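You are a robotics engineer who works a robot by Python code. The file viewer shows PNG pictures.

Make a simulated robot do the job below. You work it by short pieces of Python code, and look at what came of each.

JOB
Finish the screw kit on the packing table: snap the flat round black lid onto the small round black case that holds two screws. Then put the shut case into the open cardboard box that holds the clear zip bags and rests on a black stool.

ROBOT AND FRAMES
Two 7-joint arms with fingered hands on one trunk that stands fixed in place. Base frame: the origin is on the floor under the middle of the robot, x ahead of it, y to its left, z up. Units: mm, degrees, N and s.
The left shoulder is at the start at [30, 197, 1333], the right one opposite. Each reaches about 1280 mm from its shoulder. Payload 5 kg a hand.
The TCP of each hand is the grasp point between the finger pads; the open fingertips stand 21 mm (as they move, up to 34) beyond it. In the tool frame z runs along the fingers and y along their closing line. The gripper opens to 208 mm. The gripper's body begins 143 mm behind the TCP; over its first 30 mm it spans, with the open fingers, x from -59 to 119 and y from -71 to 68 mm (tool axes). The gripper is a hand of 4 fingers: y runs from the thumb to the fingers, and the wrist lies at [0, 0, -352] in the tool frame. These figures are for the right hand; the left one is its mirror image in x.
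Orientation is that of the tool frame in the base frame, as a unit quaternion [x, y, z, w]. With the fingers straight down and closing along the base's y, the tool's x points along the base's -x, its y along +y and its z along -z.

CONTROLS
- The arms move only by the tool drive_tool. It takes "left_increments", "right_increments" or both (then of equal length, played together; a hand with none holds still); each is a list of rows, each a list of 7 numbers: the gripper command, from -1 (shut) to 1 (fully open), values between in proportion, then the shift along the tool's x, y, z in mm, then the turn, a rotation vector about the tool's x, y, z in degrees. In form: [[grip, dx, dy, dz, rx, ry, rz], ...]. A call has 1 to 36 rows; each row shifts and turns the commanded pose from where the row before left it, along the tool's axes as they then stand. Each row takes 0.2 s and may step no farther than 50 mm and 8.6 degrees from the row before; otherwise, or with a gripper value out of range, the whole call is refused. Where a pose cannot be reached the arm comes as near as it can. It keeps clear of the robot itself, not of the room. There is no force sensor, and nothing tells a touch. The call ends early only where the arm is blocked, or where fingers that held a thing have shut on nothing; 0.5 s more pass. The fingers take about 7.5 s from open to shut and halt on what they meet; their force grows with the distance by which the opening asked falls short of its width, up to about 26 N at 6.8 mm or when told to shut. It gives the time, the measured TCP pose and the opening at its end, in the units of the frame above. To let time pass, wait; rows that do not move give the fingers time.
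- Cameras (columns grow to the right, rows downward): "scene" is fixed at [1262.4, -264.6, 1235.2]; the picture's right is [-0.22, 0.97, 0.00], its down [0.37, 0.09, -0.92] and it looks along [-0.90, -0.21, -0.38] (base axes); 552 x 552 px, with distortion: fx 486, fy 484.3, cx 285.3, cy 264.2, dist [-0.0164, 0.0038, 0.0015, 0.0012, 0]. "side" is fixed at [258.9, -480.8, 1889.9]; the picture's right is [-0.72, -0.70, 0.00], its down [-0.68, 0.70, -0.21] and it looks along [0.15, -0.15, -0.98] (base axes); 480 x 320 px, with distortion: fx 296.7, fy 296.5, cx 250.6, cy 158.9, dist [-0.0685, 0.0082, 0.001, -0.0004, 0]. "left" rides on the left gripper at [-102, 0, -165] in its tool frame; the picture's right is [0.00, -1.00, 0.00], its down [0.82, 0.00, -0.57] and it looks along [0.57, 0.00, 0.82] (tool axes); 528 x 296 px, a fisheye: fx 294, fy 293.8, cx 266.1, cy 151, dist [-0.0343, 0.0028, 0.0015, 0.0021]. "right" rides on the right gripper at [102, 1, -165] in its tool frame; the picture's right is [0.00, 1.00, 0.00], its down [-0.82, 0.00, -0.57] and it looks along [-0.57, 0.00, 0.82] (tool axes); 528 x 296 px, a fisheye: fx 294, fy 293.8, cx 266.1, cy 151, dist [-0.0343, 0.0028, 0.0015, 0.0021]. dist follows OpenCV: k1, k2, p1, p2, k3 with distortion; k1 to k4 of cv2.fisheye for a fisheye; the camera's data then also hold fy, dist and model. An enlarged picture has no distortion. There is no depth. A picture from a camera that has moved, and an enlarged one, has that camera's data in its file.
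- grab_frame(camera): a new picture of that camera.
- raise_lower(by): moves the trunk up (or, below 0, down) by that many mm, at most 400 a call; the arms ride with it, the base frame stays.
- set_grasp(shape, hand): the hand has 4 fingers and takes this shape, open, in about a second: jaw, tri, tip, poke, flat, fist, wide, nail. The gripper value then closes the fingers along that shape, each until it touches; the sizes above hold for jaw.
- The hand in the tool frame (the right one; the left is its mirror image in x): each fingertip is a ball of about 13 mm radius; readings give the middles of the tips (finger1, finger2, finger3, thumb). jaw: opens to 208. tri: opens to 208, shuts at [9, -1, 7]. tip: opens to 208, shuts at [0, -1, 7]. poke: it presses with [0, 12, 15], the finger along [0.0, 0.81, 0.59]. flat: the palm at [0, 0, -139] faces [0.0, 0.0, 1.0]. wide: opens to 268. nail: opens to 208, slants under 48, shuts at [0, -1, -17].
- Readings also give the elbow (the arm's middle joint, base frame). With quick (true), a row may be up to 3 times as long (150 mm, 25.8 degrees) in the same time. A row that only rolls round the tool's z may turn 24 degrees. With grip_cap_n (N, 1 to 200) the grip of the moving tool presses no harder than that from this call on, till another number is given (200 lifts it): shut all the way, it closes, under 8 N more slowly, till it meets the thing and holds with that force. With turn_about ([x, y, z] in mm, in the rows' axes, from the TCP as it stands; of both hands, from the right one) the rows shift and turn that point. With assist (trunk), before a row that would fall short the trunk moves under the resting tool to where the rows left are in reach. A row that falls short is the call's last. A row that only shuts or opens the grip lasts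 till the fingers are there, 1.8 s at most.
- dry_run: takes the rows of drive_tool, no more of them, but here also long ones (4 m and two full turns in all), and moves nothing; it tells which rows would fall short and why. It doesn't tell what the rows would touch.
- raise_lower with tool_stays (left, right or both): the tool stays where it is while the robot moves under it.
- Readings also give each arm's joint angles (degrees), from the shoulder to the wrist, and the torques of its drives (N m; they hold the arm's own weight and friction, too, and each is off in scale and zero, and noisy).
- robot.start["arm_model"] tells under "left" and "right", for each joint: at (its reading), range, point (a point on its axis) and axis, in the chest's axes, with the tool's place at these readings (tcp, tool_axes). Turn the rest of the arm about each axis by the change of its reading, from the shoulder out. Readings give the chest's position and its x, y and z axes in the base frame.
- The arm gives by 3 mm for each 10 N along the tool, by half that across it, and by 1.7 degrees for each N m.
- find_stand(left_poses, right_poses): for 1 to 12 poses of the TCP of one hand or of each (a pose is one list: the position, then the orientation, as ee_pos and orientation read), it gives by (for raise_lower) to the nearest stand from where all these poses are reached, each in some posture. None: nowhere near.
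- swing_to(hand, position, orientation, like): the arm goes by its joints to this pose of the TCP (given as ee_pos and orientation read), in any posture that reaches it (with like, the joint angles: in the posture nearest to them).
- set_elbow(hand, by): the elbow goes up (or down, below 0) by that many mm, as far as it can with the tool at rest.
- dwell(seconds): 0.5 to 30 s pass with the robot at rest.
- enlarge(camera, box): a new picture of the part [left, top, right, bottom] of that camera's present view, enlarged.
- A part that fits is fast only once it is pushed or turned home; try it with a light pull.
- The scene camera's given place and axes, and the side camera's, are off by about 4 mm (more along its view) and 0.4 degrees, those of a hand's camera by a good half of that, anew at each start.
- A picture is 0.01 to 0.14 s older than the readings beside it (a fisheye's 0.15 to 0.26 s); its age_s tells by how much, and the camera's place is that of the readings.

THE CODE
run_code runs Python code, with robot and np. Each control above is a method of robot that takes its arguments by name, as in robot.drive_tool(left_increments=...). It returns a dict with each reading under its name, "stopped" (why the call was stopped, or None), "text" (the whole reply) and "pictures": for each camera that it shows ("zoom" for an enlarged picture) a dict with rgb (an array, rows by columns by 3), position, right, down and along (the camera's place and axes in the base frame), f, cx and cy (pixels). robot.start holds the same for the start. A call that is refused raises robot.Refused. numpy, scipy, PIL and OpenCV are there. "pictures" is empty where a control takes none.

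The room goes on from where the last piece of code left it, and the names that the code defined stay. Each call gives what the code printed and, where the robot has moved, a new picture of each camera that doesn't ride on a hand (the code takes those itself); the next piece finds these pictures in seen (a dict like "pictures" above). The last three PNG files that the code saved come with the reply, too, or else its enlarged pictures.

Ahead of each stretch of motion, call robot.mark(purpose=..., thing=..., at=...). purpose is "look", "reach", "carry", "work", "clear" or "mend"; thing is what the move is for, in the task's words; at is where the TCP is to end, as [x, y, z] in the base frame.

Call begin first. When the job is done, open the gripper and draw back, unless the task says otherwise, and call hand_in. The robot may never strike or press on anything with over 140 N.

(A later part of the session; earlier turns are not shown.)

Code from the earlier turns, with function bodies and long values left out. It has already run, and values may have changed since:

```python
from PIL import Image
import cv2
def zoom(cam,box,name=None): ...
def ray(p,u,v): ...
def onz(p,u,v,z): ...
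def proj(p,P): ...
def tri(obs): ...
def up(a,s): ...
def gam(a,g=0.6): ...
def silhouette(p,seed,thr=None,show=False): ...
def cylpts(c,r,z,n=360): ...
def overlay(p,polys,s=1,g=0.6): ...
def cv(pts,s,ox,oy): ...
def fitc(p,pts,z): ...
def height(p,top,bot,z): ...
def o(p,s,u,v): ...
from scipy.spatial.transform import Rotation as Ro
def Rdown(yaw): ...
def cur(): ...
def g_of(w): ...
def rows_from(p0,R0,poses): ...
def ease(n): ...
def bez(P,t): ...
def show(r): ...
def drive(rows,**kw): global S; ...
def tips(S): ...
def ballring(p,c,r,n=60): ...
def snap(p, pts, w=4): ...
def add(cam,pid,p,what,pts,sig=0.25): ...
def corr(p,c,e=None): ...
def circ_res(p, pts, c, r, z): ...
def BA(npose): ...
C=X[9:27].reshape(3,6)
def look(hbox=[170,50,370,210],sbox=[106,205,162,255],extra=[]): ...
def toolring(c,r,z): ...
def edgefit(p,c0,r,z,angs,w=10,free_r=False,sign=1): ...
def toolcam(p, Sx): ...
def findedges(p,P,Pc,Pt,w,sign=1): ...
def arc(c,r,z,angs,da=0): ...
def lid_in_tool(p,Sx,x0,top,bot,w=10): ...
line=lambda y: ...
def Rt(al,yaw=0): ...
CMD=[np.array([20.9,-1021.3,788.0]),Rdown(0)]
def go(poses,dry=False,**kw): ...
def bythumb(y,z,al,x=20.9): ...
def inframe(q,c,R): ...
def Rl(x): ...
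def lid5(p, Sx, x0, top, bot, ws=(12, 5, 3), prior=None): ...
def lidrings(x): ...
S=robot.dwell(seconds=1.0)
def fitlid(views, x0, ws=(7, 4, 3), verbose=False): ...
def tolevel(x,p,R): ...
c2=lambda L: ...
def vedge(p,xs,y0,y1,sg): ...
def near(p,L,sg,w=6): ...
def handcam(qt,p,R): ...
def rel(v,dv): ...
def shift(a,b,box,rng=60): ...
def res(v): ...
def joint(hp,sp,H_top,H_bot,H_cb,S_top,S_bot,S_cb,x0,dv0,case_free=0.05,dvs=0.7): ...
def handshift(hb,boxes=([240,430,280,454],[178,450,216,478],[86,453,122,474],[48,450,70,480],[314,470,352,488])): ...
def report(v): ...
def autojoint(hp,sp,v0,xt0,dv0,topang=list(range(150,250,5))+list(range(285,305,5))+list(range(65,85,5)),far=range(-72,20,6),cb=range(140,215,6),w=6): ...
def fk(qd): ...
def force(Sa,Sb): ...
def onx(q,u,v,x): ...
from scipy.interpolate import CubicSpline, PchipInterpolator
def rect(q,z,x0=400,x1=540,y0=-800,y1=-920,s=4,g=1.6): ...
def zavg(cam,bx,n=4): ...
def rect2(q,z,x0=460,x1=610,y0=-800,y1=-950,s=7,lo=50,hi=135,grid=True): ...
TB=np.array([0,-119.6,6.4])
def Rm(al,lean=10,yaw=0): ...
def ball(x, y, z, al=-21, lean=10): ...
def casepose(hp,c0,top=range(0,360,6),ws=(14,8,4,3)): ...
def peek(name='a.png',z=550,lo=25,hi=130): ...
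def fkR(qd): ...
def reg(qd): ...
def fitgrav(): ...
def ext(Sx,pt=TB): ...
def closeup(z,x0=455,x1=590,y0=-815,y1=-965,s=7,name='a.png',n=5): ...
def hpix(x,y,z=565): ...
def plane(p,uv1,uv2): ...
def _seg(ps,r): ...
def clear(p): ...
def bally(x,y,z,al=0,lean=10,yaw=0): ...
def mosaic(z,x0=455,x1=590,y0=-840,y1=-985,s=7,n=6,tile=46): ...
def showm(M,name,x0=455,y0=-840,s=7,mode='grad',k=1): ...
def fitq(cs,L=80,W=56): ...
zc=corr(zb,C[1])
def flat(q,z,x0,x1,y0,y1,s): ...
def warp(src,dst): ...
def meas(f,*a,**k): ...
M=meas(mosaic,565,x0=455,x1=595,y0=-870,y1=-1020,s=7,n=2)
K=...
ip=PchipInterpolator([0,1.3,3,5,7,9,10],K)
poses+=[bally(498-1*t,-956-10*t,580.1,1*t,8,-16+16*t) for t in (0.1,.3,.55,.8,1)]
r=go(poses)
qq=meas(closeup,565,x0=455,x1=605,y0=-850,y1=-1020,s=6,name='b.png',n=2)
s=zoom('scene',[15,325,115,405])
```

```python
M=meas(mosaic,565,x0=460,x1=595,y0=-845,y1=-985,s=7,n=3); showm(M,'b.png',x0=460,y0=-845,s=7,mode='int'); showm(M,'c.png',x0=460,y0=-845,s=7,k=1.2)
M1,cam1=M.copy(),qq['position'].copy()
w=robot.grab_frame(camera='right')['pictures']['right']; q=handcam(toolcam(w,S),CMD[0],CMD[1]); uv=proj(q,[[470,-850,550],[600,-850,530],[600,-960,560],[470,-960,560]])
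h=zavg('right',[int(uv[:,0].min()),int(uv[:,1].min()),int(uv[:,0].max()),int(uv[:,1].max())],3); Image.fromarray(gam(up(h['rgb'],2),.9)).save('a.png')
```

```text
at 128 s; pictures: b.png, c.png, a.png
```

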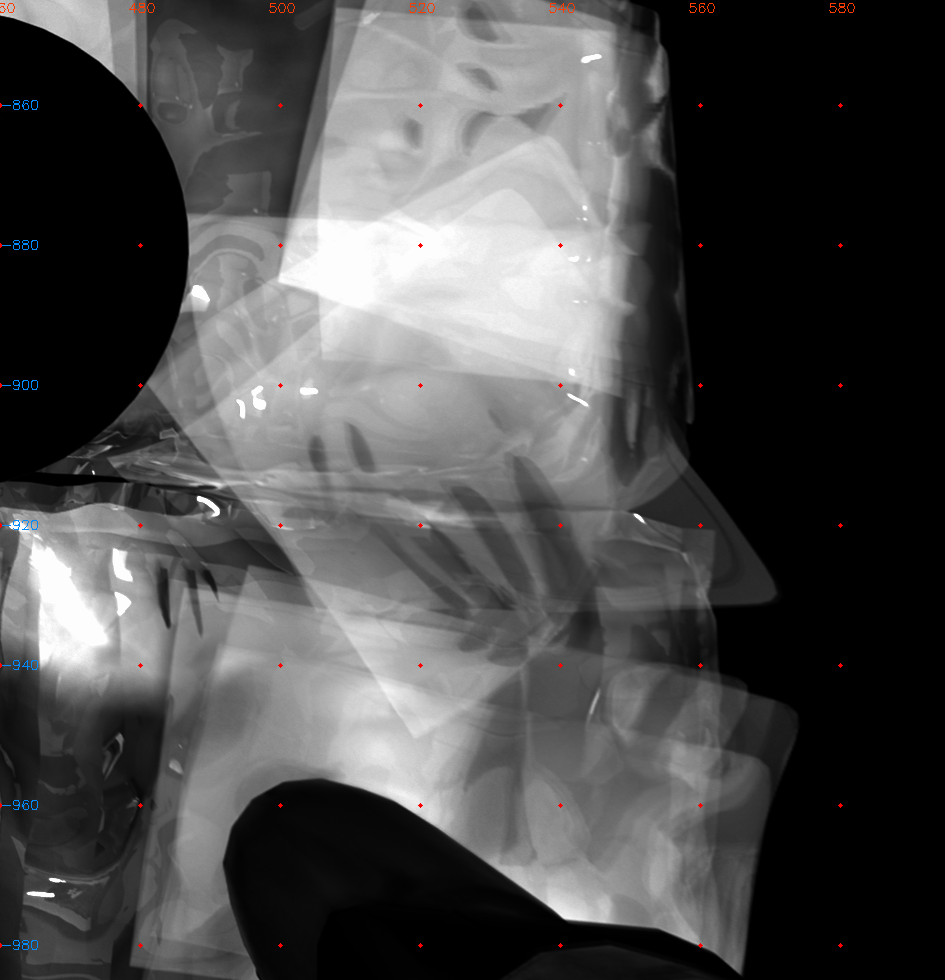

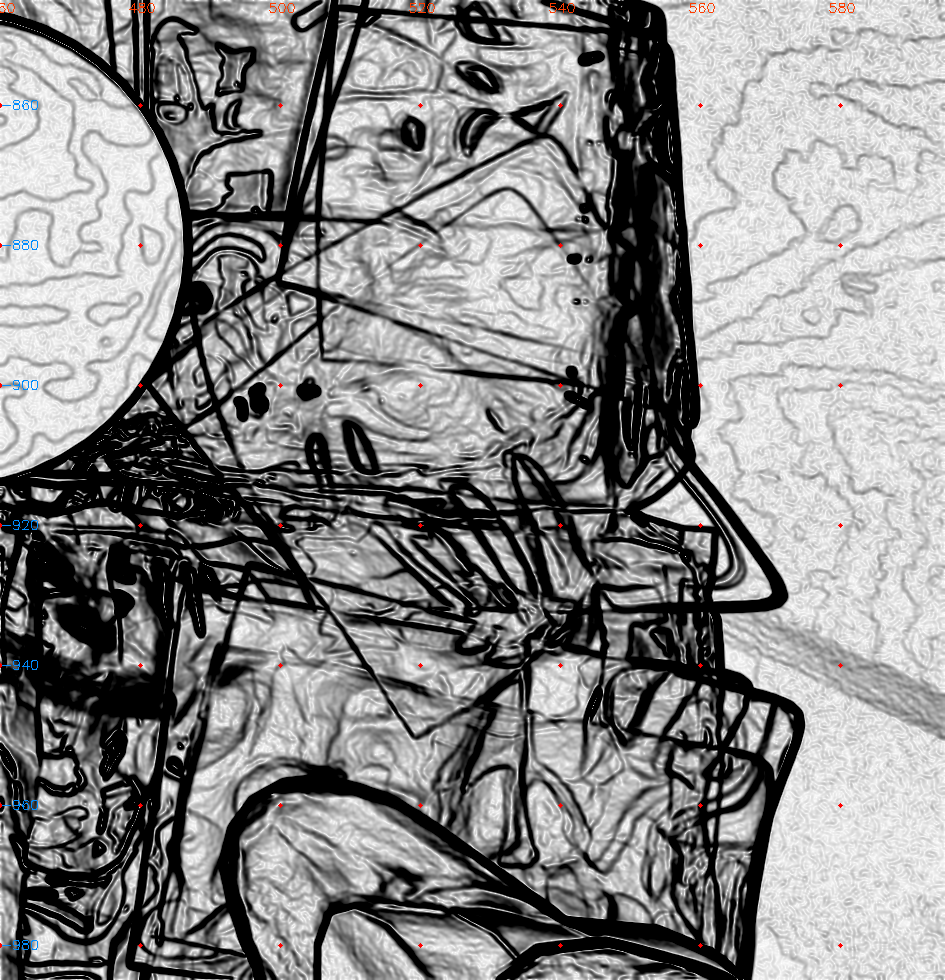

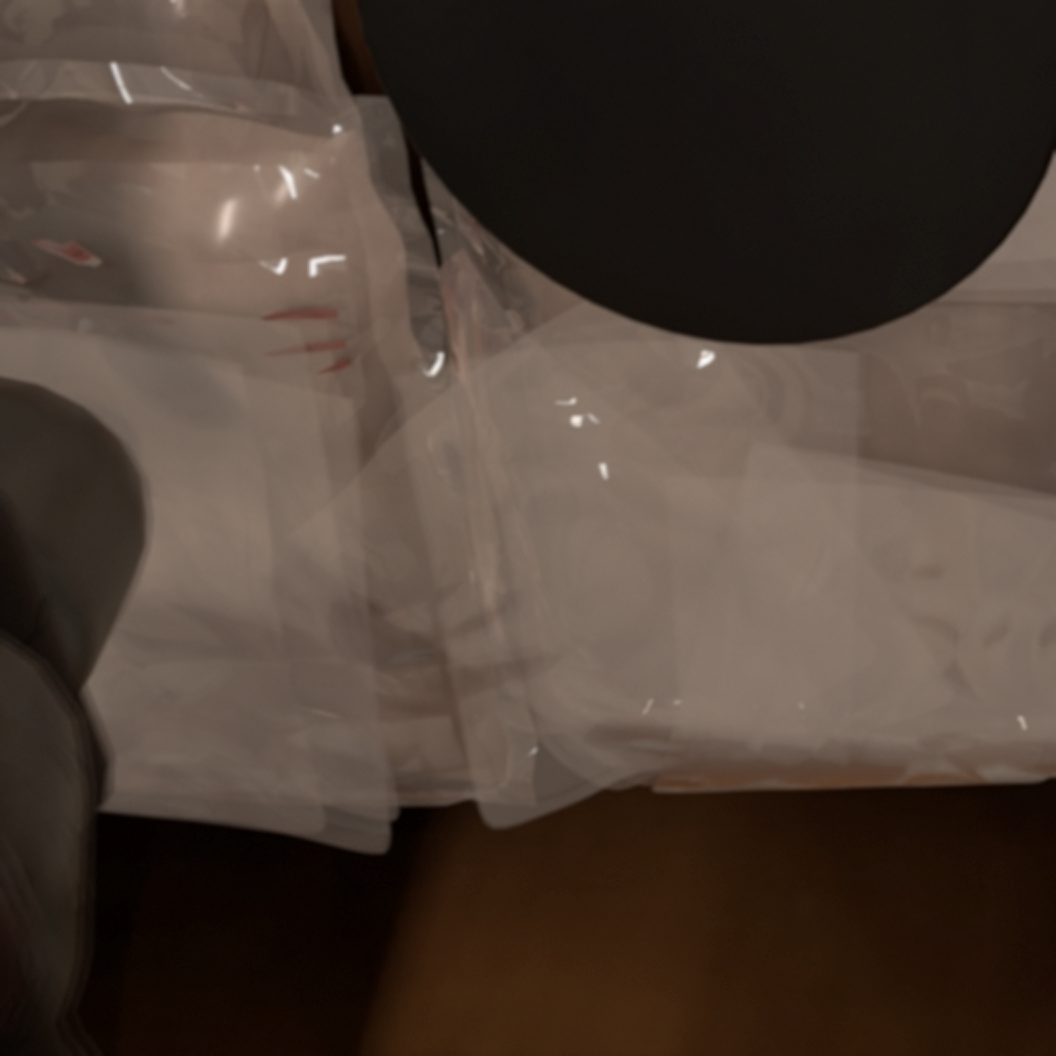

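```python
K=np.array([[497,-966,580.1,1,8,0],[498,-965,591,1,8,0],[512,-957,603,-1,8,0],[535,-945,614,-3,8,0]],float)
ip=PchipInterpolator([0,1.5,3,5],K); poses=[bally(*ip(t)) for t in range(1,6)]
print([min(v[0] for v in clear(p).values()) for p in poses])
robot.mark(purpose='mend',thing='clear zip bags',at=[float(v) for v in poses[-1][0]])
r=go(poses)
_=meas(peek,z=565)
qq=meas(closeup,565,x0=455,x1=605,y0=-820,y1=-1000,s=6,name='b.png',n=2); print(qq['position'])
```

```text
[22, 19, 16, 16, 18]
stopped None
clock 129.9
right_ee_pos [532.6, -825.5, 623.8]
right_orientation [-0.003, 0.997, 0.027, 0.07]
right_width 206.7
right_fingertips [[36.5, 116.7, 9.1], [0.4, 116.5, 8.2], [-36.0, 116.9, 8.7], [-0.2, -118.7, 5.0]]
right_joint angles [66.4, 73.4, 19.5, 52.8, -30.7, 38.9, -134.1]
right_joint torques [-11.18, -55.97, 7.38, -7.03, 0.17, -0.21, 0.58]
chest position [3.8, -4.8, 1330.5]
cmd [ 533.24 -825.9   626.53]
[ 411.23 -834.09  770.31]
at 130 s; pictures: scene, side, a.png, c.png, b.png
```

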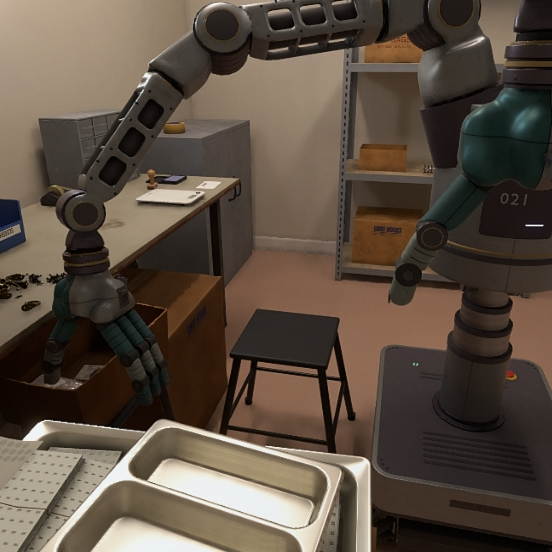

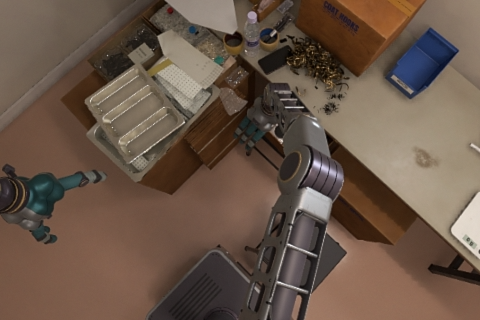

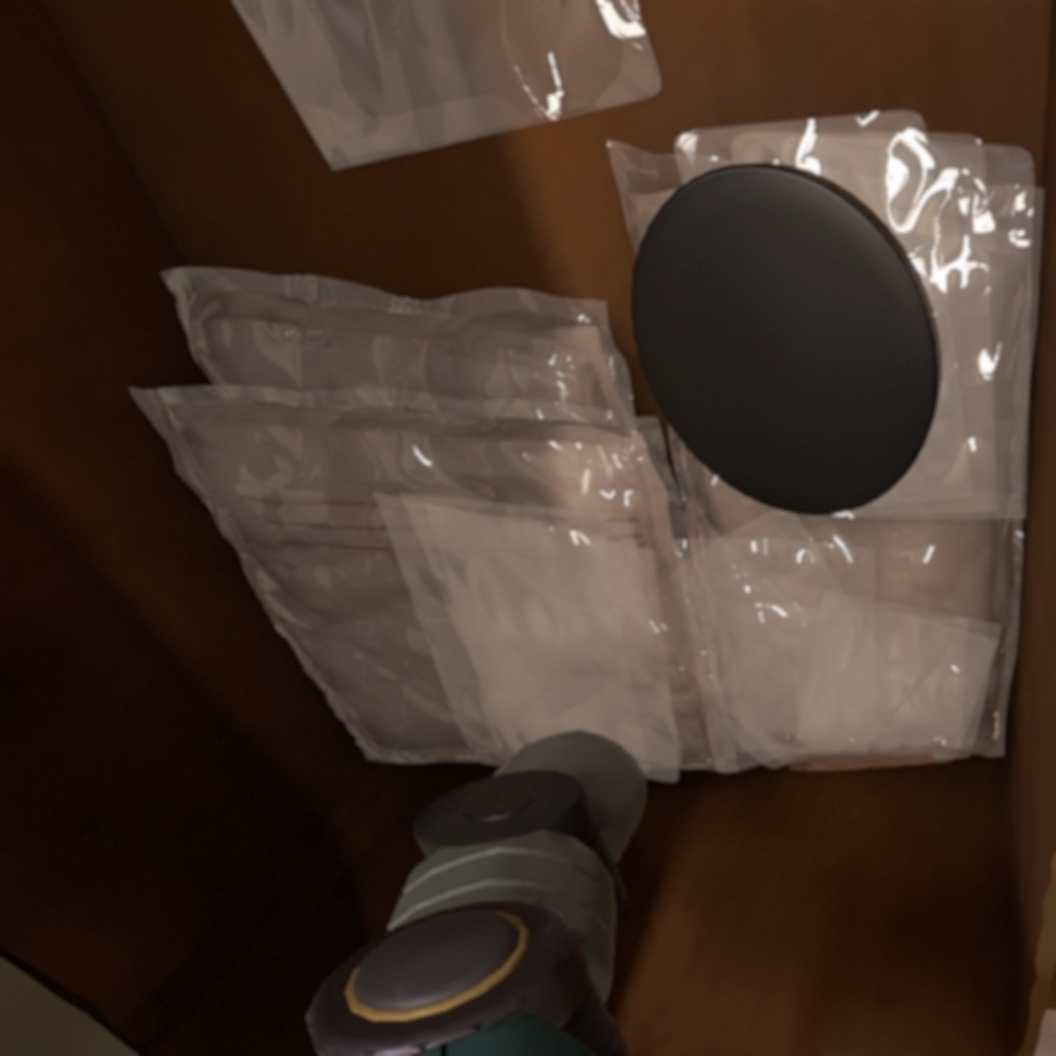

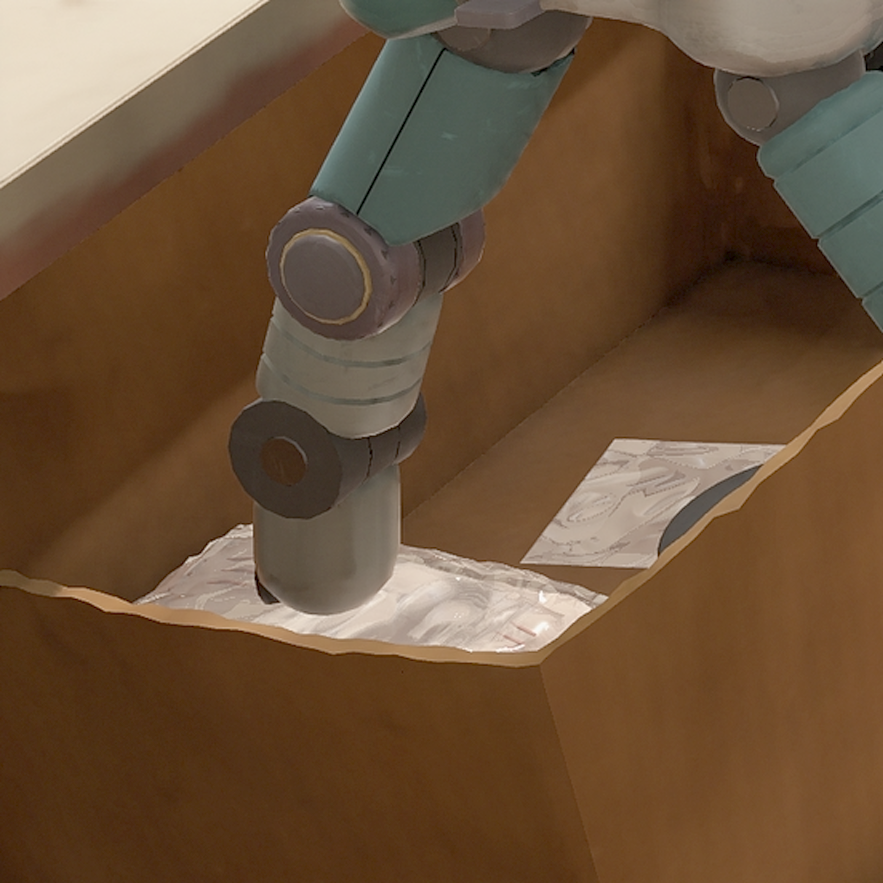

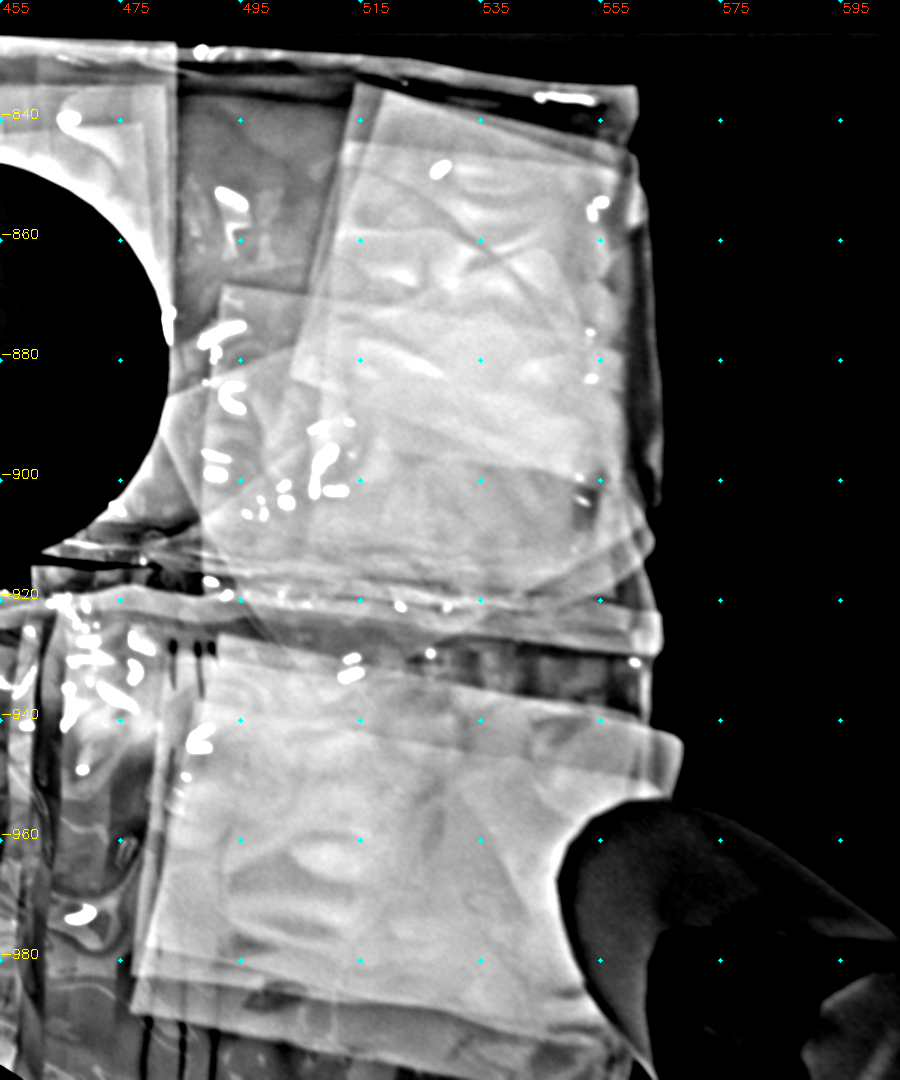

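```python
M=meas(mosaic,548,x0=470,x1=600,y0=-825,y1=-965,s=7,n=3); showm(M,'b.png',x0=470,y0=-825,s=7,mode='int'); showm(M,'c.png',x0=470,y0=-825,s=7,k=1.0)
```

```text
at 130 s; pictures: b.png, c.png
```

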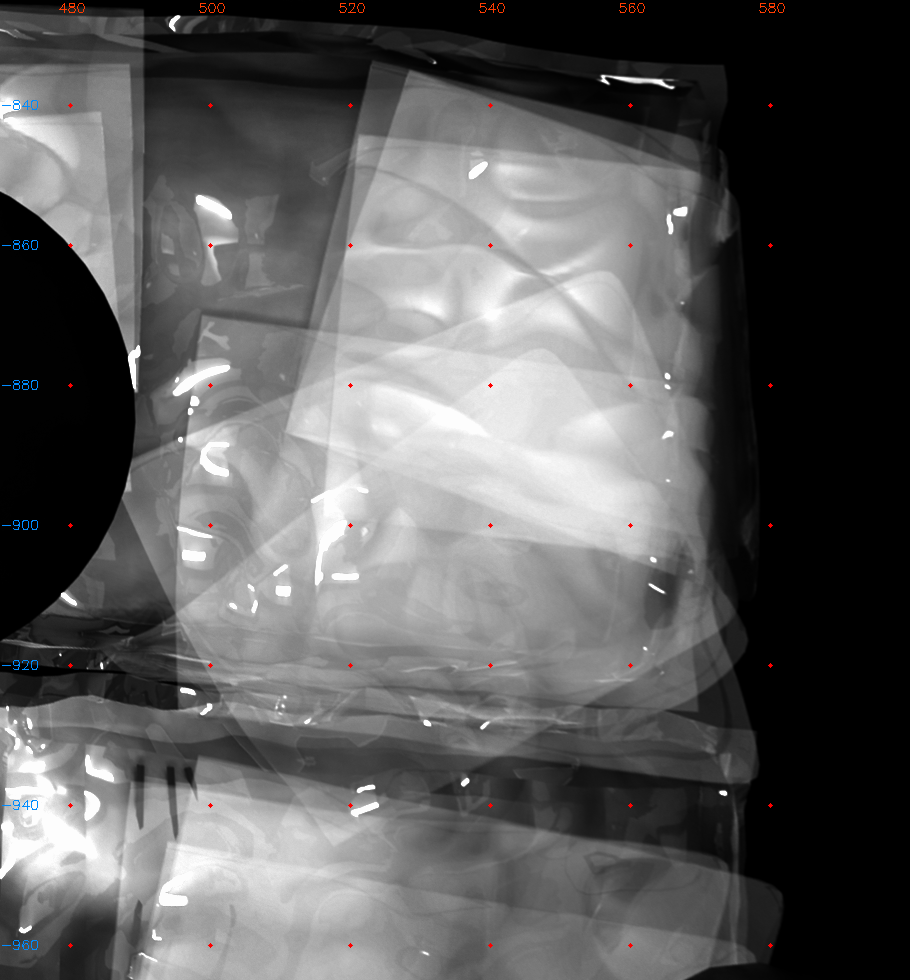

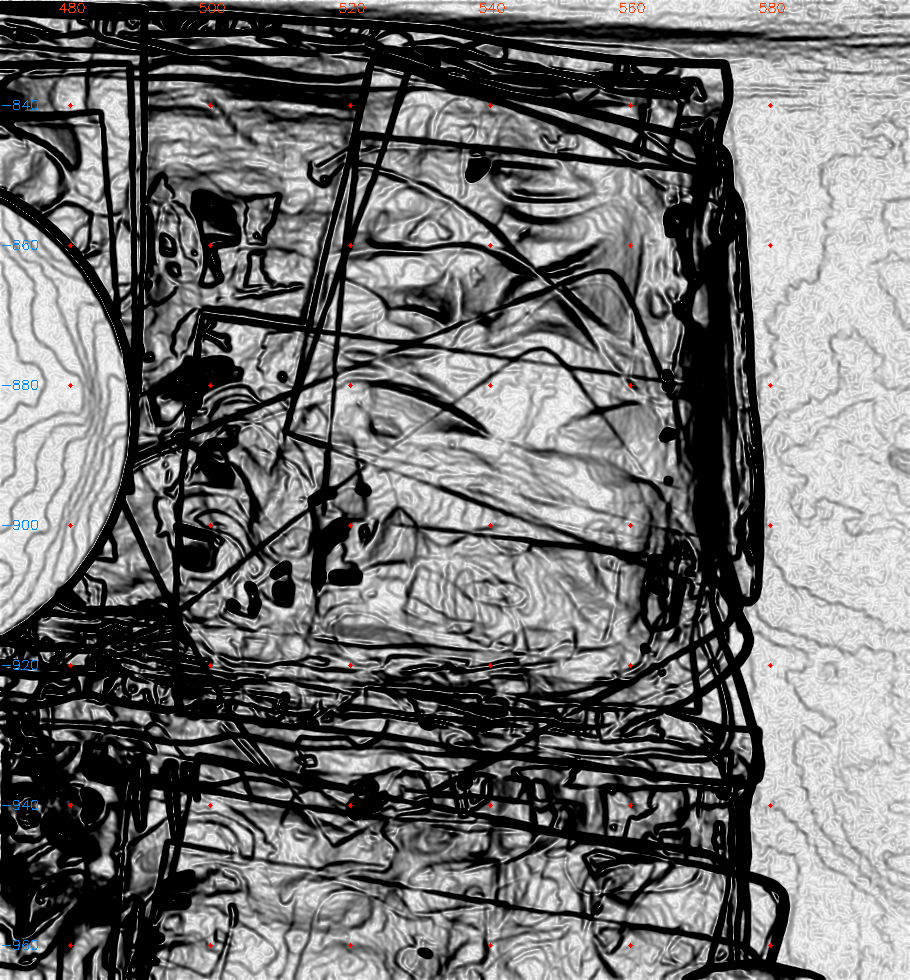

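```python
K=np.array([[535,-945,614,-3,8,0],[530,-922,606,-8,8,3],[525,-903,587,-13,8,7],[524,-902,570,-14,8,8],[524,-904,562,-14,8,8],[524,-905,559.8,-14,8,8]],float)
ip=PchipInterpolator([0,2,4,5.5,7,8],K); poses=[bally(*ip(t)) for t in range(1,9)]
poses+=[bally(524+4*t,-905,559.8,-14,8,8-15*t) for t in (0.1,.3,.55,.8,1)]
print([min(v[0] for v in clear(p).values()) for p in poses])
robot.mark(purpose='mend',thing='clear zip bags',at=[float(v) for v in poses[-1][0]])
r=go(poses); print(r['stopped'], ext(S)[0], np.array(S['right_ee_pos'])+Ro.from_quat(S['right_orientation']).apply(TB))
qq=meas(closeup,548,x0=460,x1=600,y0=-825,y1=-965,s=7,name='b.png',n=2); print(qq['position'])
s=zoom('scene',[15,325,115,405]); Image.fromarray(gam(up(s['rgb'],1.6),.6)).save('c.png')
```

```text
[25, 34, 43, 49, 45, 42, 40, 38, 39, 41, 43, 42, 41]
stopped None
clock 132.9
right_ee_pos [539.4, -792.0, 595.5]
right_orientation [0.052, 0.988, 0.12, 0.078]
right_width 207.7
right_fingertips [[36.5, 116.7, 9.1], [0.4, 116.5, 8.2], [-36.0, 116.9, 8.7], [0.1, -120.0, 6.1]]
right_joint angles [67.4, 82.6, 25.6, 37.5, -24.5, 52.5, -138.3]
right_joint torques [-9.62, -50.97, 6.32, -5.58, 0.91, 0.92, 0.47]
chest position [3.4, -4.6, 1330.6]
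cmd [ 536.93 -791.35  596.54]
None [-0.63 -0.37  4.58] [ 530.41 -906.04  560.01]
[ 414.42 -816.64  737.07]
at 134 s; pictures: scene, side, b.png, c.png
```

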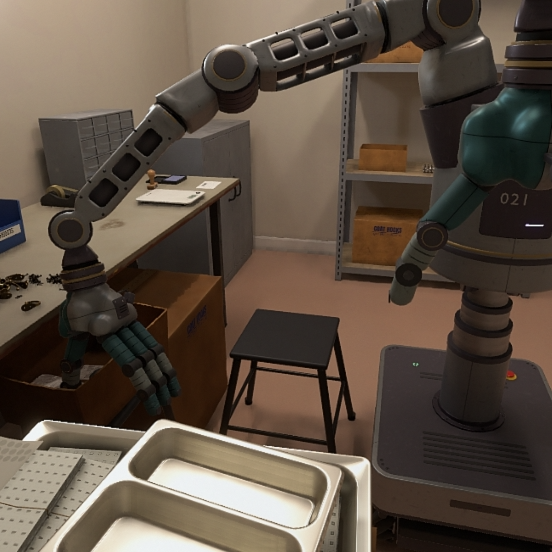

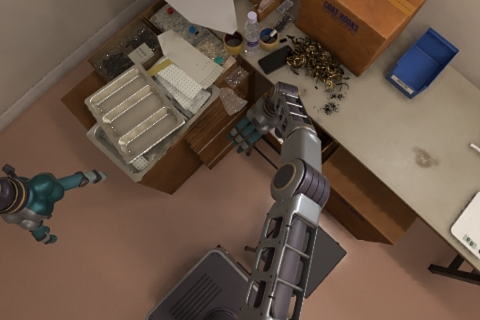

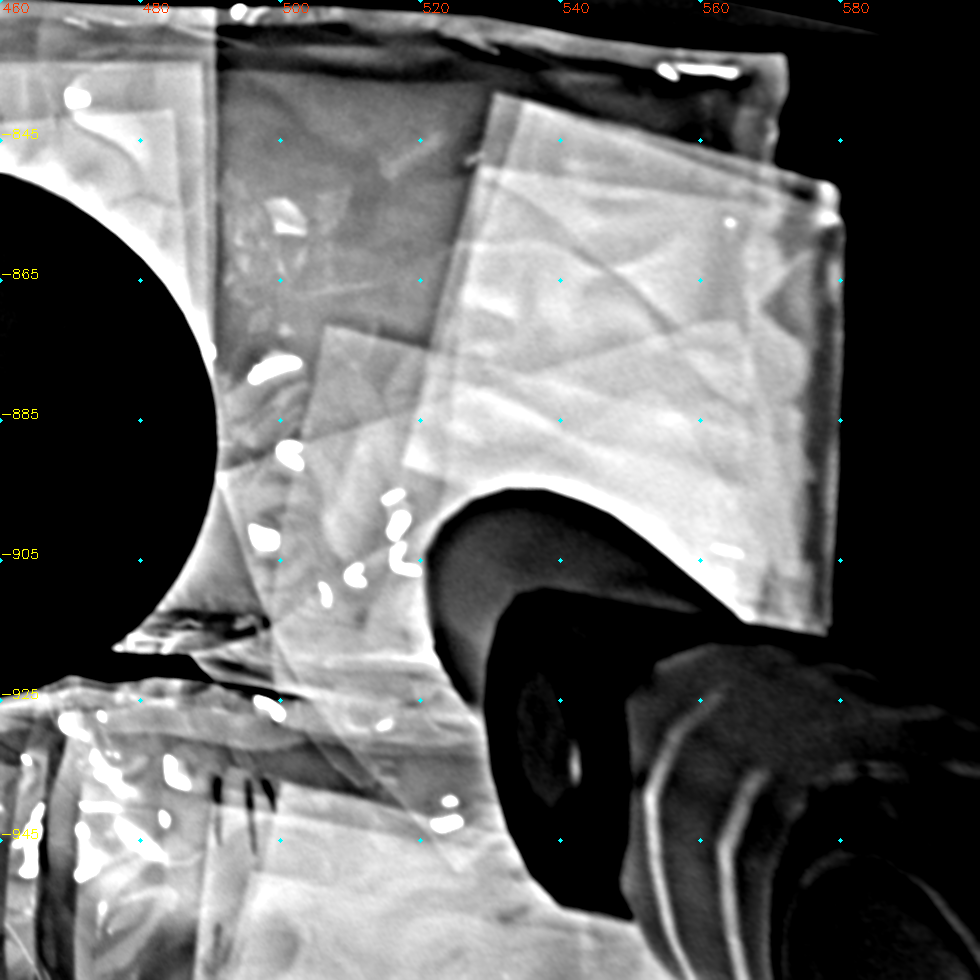

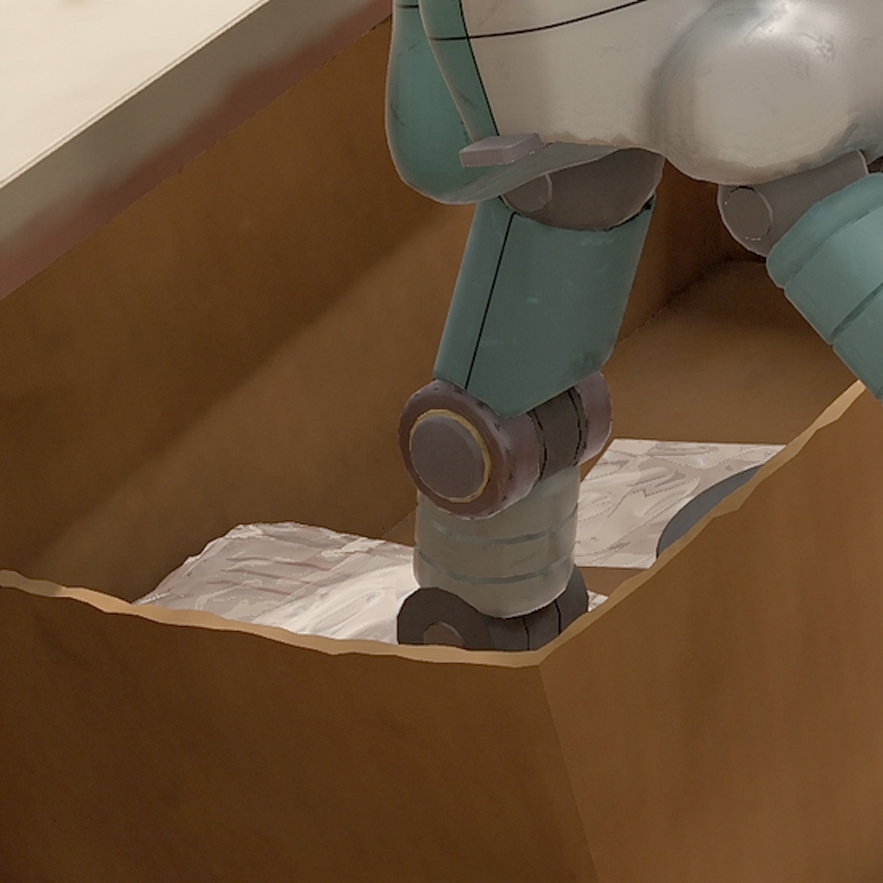

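```python
poses=[bally(528-6*t,-905+12*t,559.9,-14-1*t,8,-7) for t in (0.2,.45,.75,1)]
robot.mark(purpose='mend',thing='clear zip bags',at=[float(v) for v in poses[-1][0]])
r=go(poses); print(r['stopped'], ext(S)[0], np.array(S['right_ee_pos'])+Ro.from_quat(S['right_orientation']).apply(TB))
qq=meas(closeup,548,x0=460,x1=600,y0=-825,y1=-965,s=7,name='b.png',n=3); print(qq['position'])
s=zoom('scene',[15,325,115,405]); Image.fromarray(gam(up(s['rgb'],1.6),.6)).save('c.png')
```

```text
stopped None
clock 135.0
right_ee_pos [533.4, -781.8, 597.6]
right_orientation [0.049, 0.988, 0.126, 0.079]
right_width 207.7
right_fingertips [[36.5, 116.7, 9.1], [0.4, 116.5, 8.2], [-36.0, 116.9, 8.7], [0.0, -118.4, 5.8]]
right_joint angles [68.6, 80.8, 25.7, 42.0, -24.4, 50.5, -138.0]
right_joint torques [-8.41, -51.35, 7.32, -4.36, 0.94, 1.17, 0.65]
chest position [3.4, -4.7, 1330.6]
cmd [ 530.57 -779.98  598.61]
None [ 0.3  -1.15  3.07] [ 525.28 -895.49  560.8 ]
[ 408.13 -808.86  738.46]
at 135 s; pictures: scene, side, b.png, c.png
```

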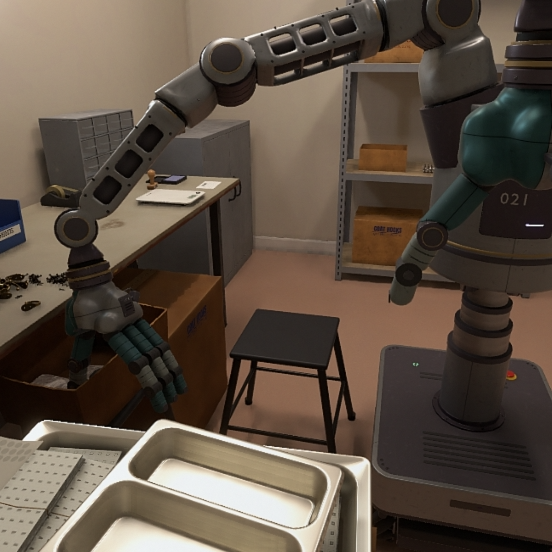

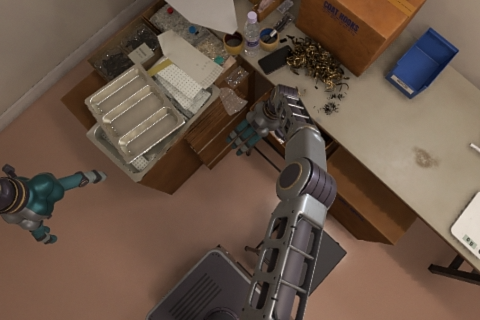

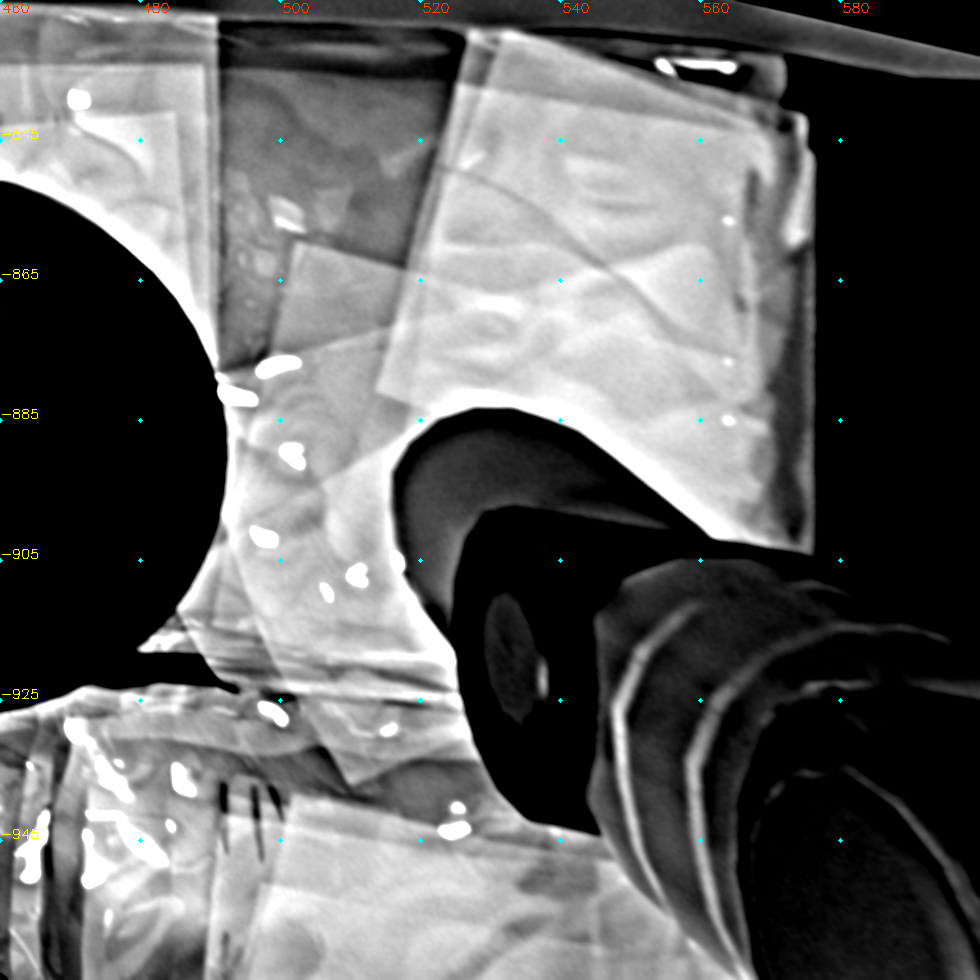

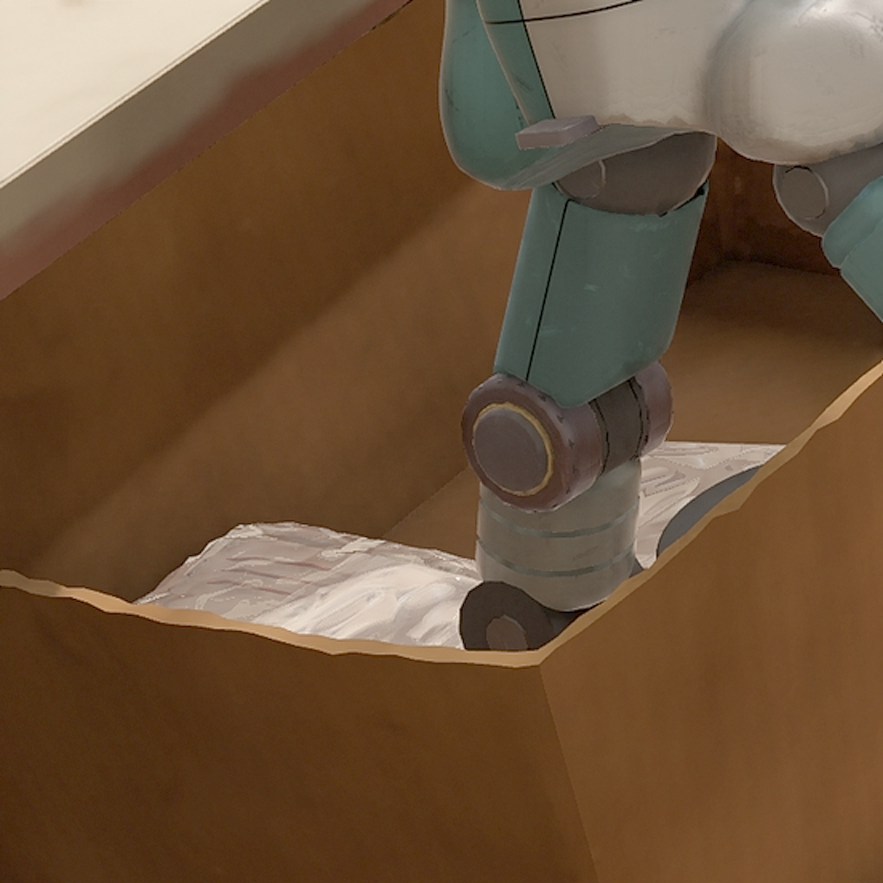

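```python
M=meas(mosaic,547,x0=470,x1=590,y0=-825,y1=-950,s=8,n=2); showm(M,'b.png',x0=470,y0=-825,s=8,mode='int'); showm(M,'c.png',x0=470,y0=-825,s=8,k=1.0)
F=flat(zc,546,400,600,-810,-910,6); g=F.mean(-1); g=np.minimum(g,np.percentile(g,90)+5)
d=cv2.GaussianBlur(g,(0,0),1.2)-cv2.GaussianBlur(g,(0,0),25)
Image.fromarray(np.clip(128+d*8,0,255).astype(np.uint8)).save('a.png')
```

```text
at 135 s; pictures: b.png, c.png, a.png
```

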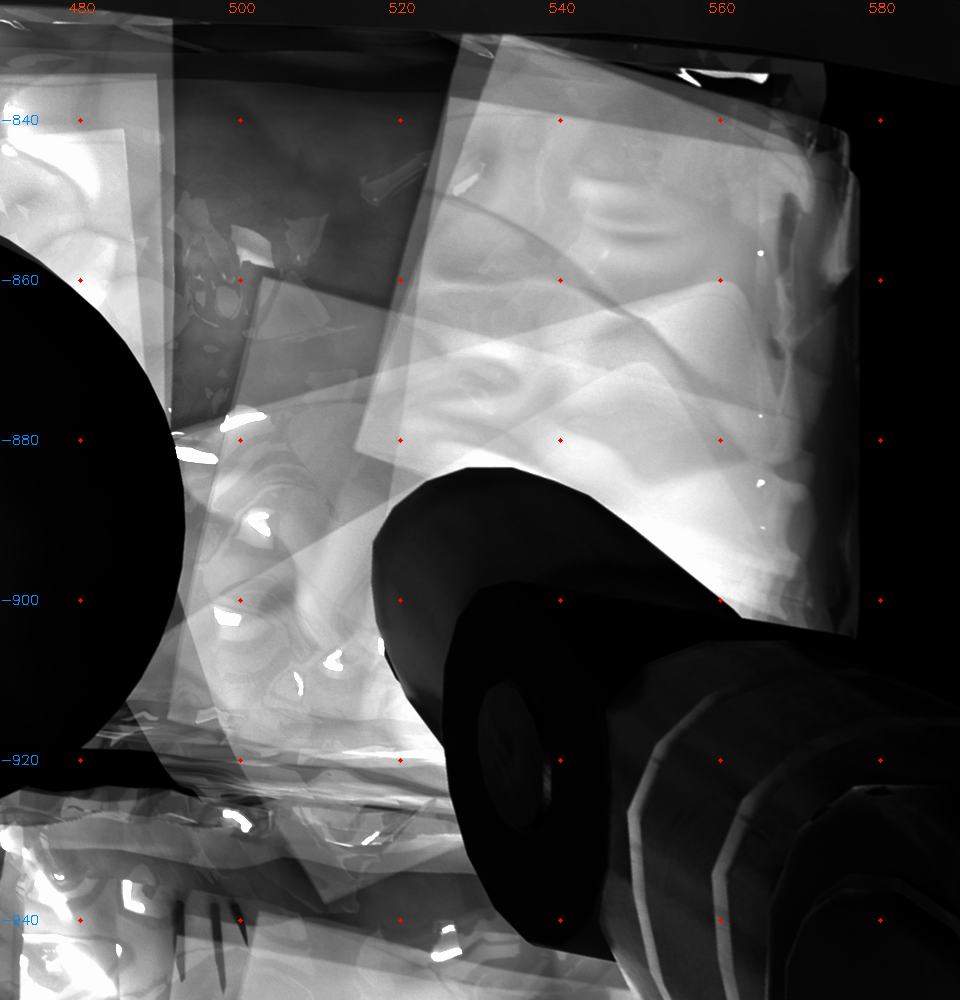

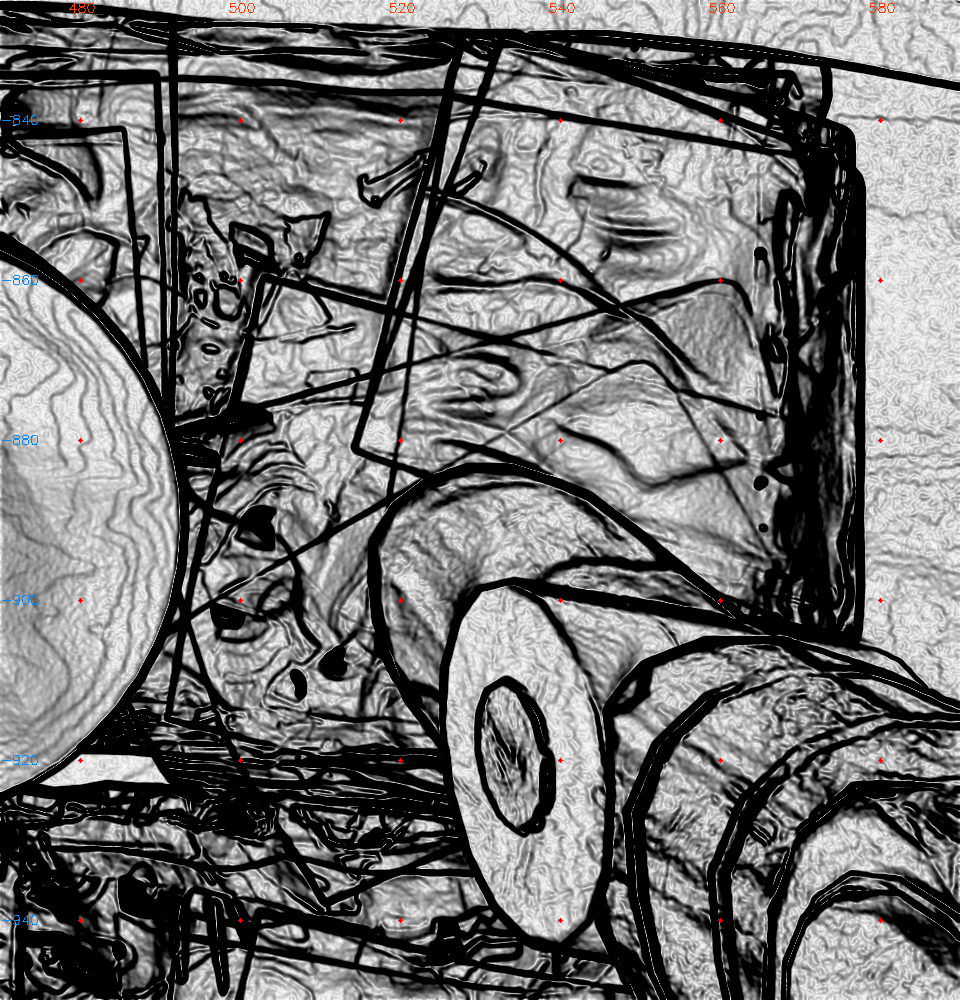

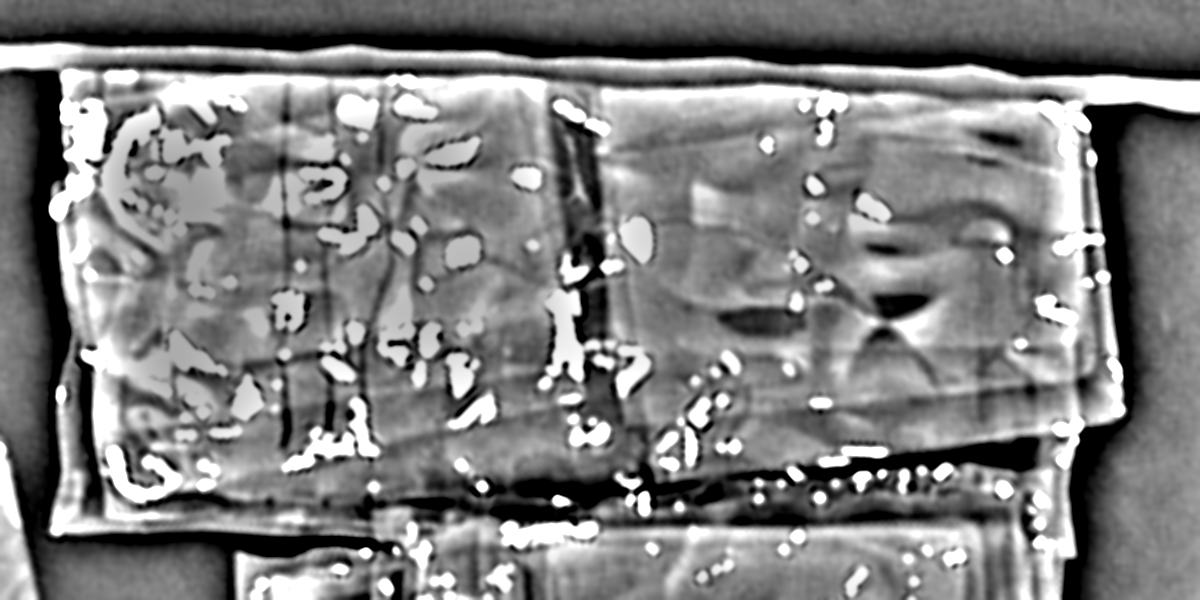

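```python
poses=[bally(522-1*t,-893+6*t,559.9,-15-1*t,8,-7-14*t) for t in (0.2,.45,.75,1)]
print(clear(poses[-1]))
robot.mark(purpose='mend',thing='clear zip bags',at=[float(v) for v in poses[-1][0]])
r=go(poses); print(r['stopped'], ext(S)[0], np.array(S['right_ee_pos'])+Ro.from_quat(S['right_orientation']).apply(TB))
qq=meas(closeup,547,x0=460,x1=600,y0=-820,y1=-960,s=7,name='b.png',n=3); print(qq['position'])
s=zoom('scene',[15,325,115,405]); Image.fromarray(gam(up(s['rgb'],1.6),.6)).save('c.png')
```

```text
{'table': (44, 'body'), 'near': (30, 'th'), 'end': (53, 'th'), 'cab': (31, 'f3')}
stopped None
clock 136.3
right_ee_pos [558.8, -782.2, 604.8]
right_orientation [0.17, 0.971, 0.141, 0.092]
right_width 207.5
right_fingertips [[36.5, 116.7, 9.1], [0.4, 116.5, 8.2], [-36.0, 116.9, 8.7], [0.1, -119.9, 4.8]]
right_joint angles [68.1, 81.3, 25.7, 40.7, -20.5, 49.5, -126.8]
right_joint torques [-8.88, -50.43, 6.05, -5.48, 1.16, 1.14, 0.57]
chest position [3.5, -4.7, 1330.6]
cmd [ 555.73 -781.32  604.28]
None [ 0.29 -0.95  4.33] [ 523.87 -888.58  562.28]
[ 429.9  -785.65  744.95]
at 136 s; pictures: scene, side, b.png, c.png
```

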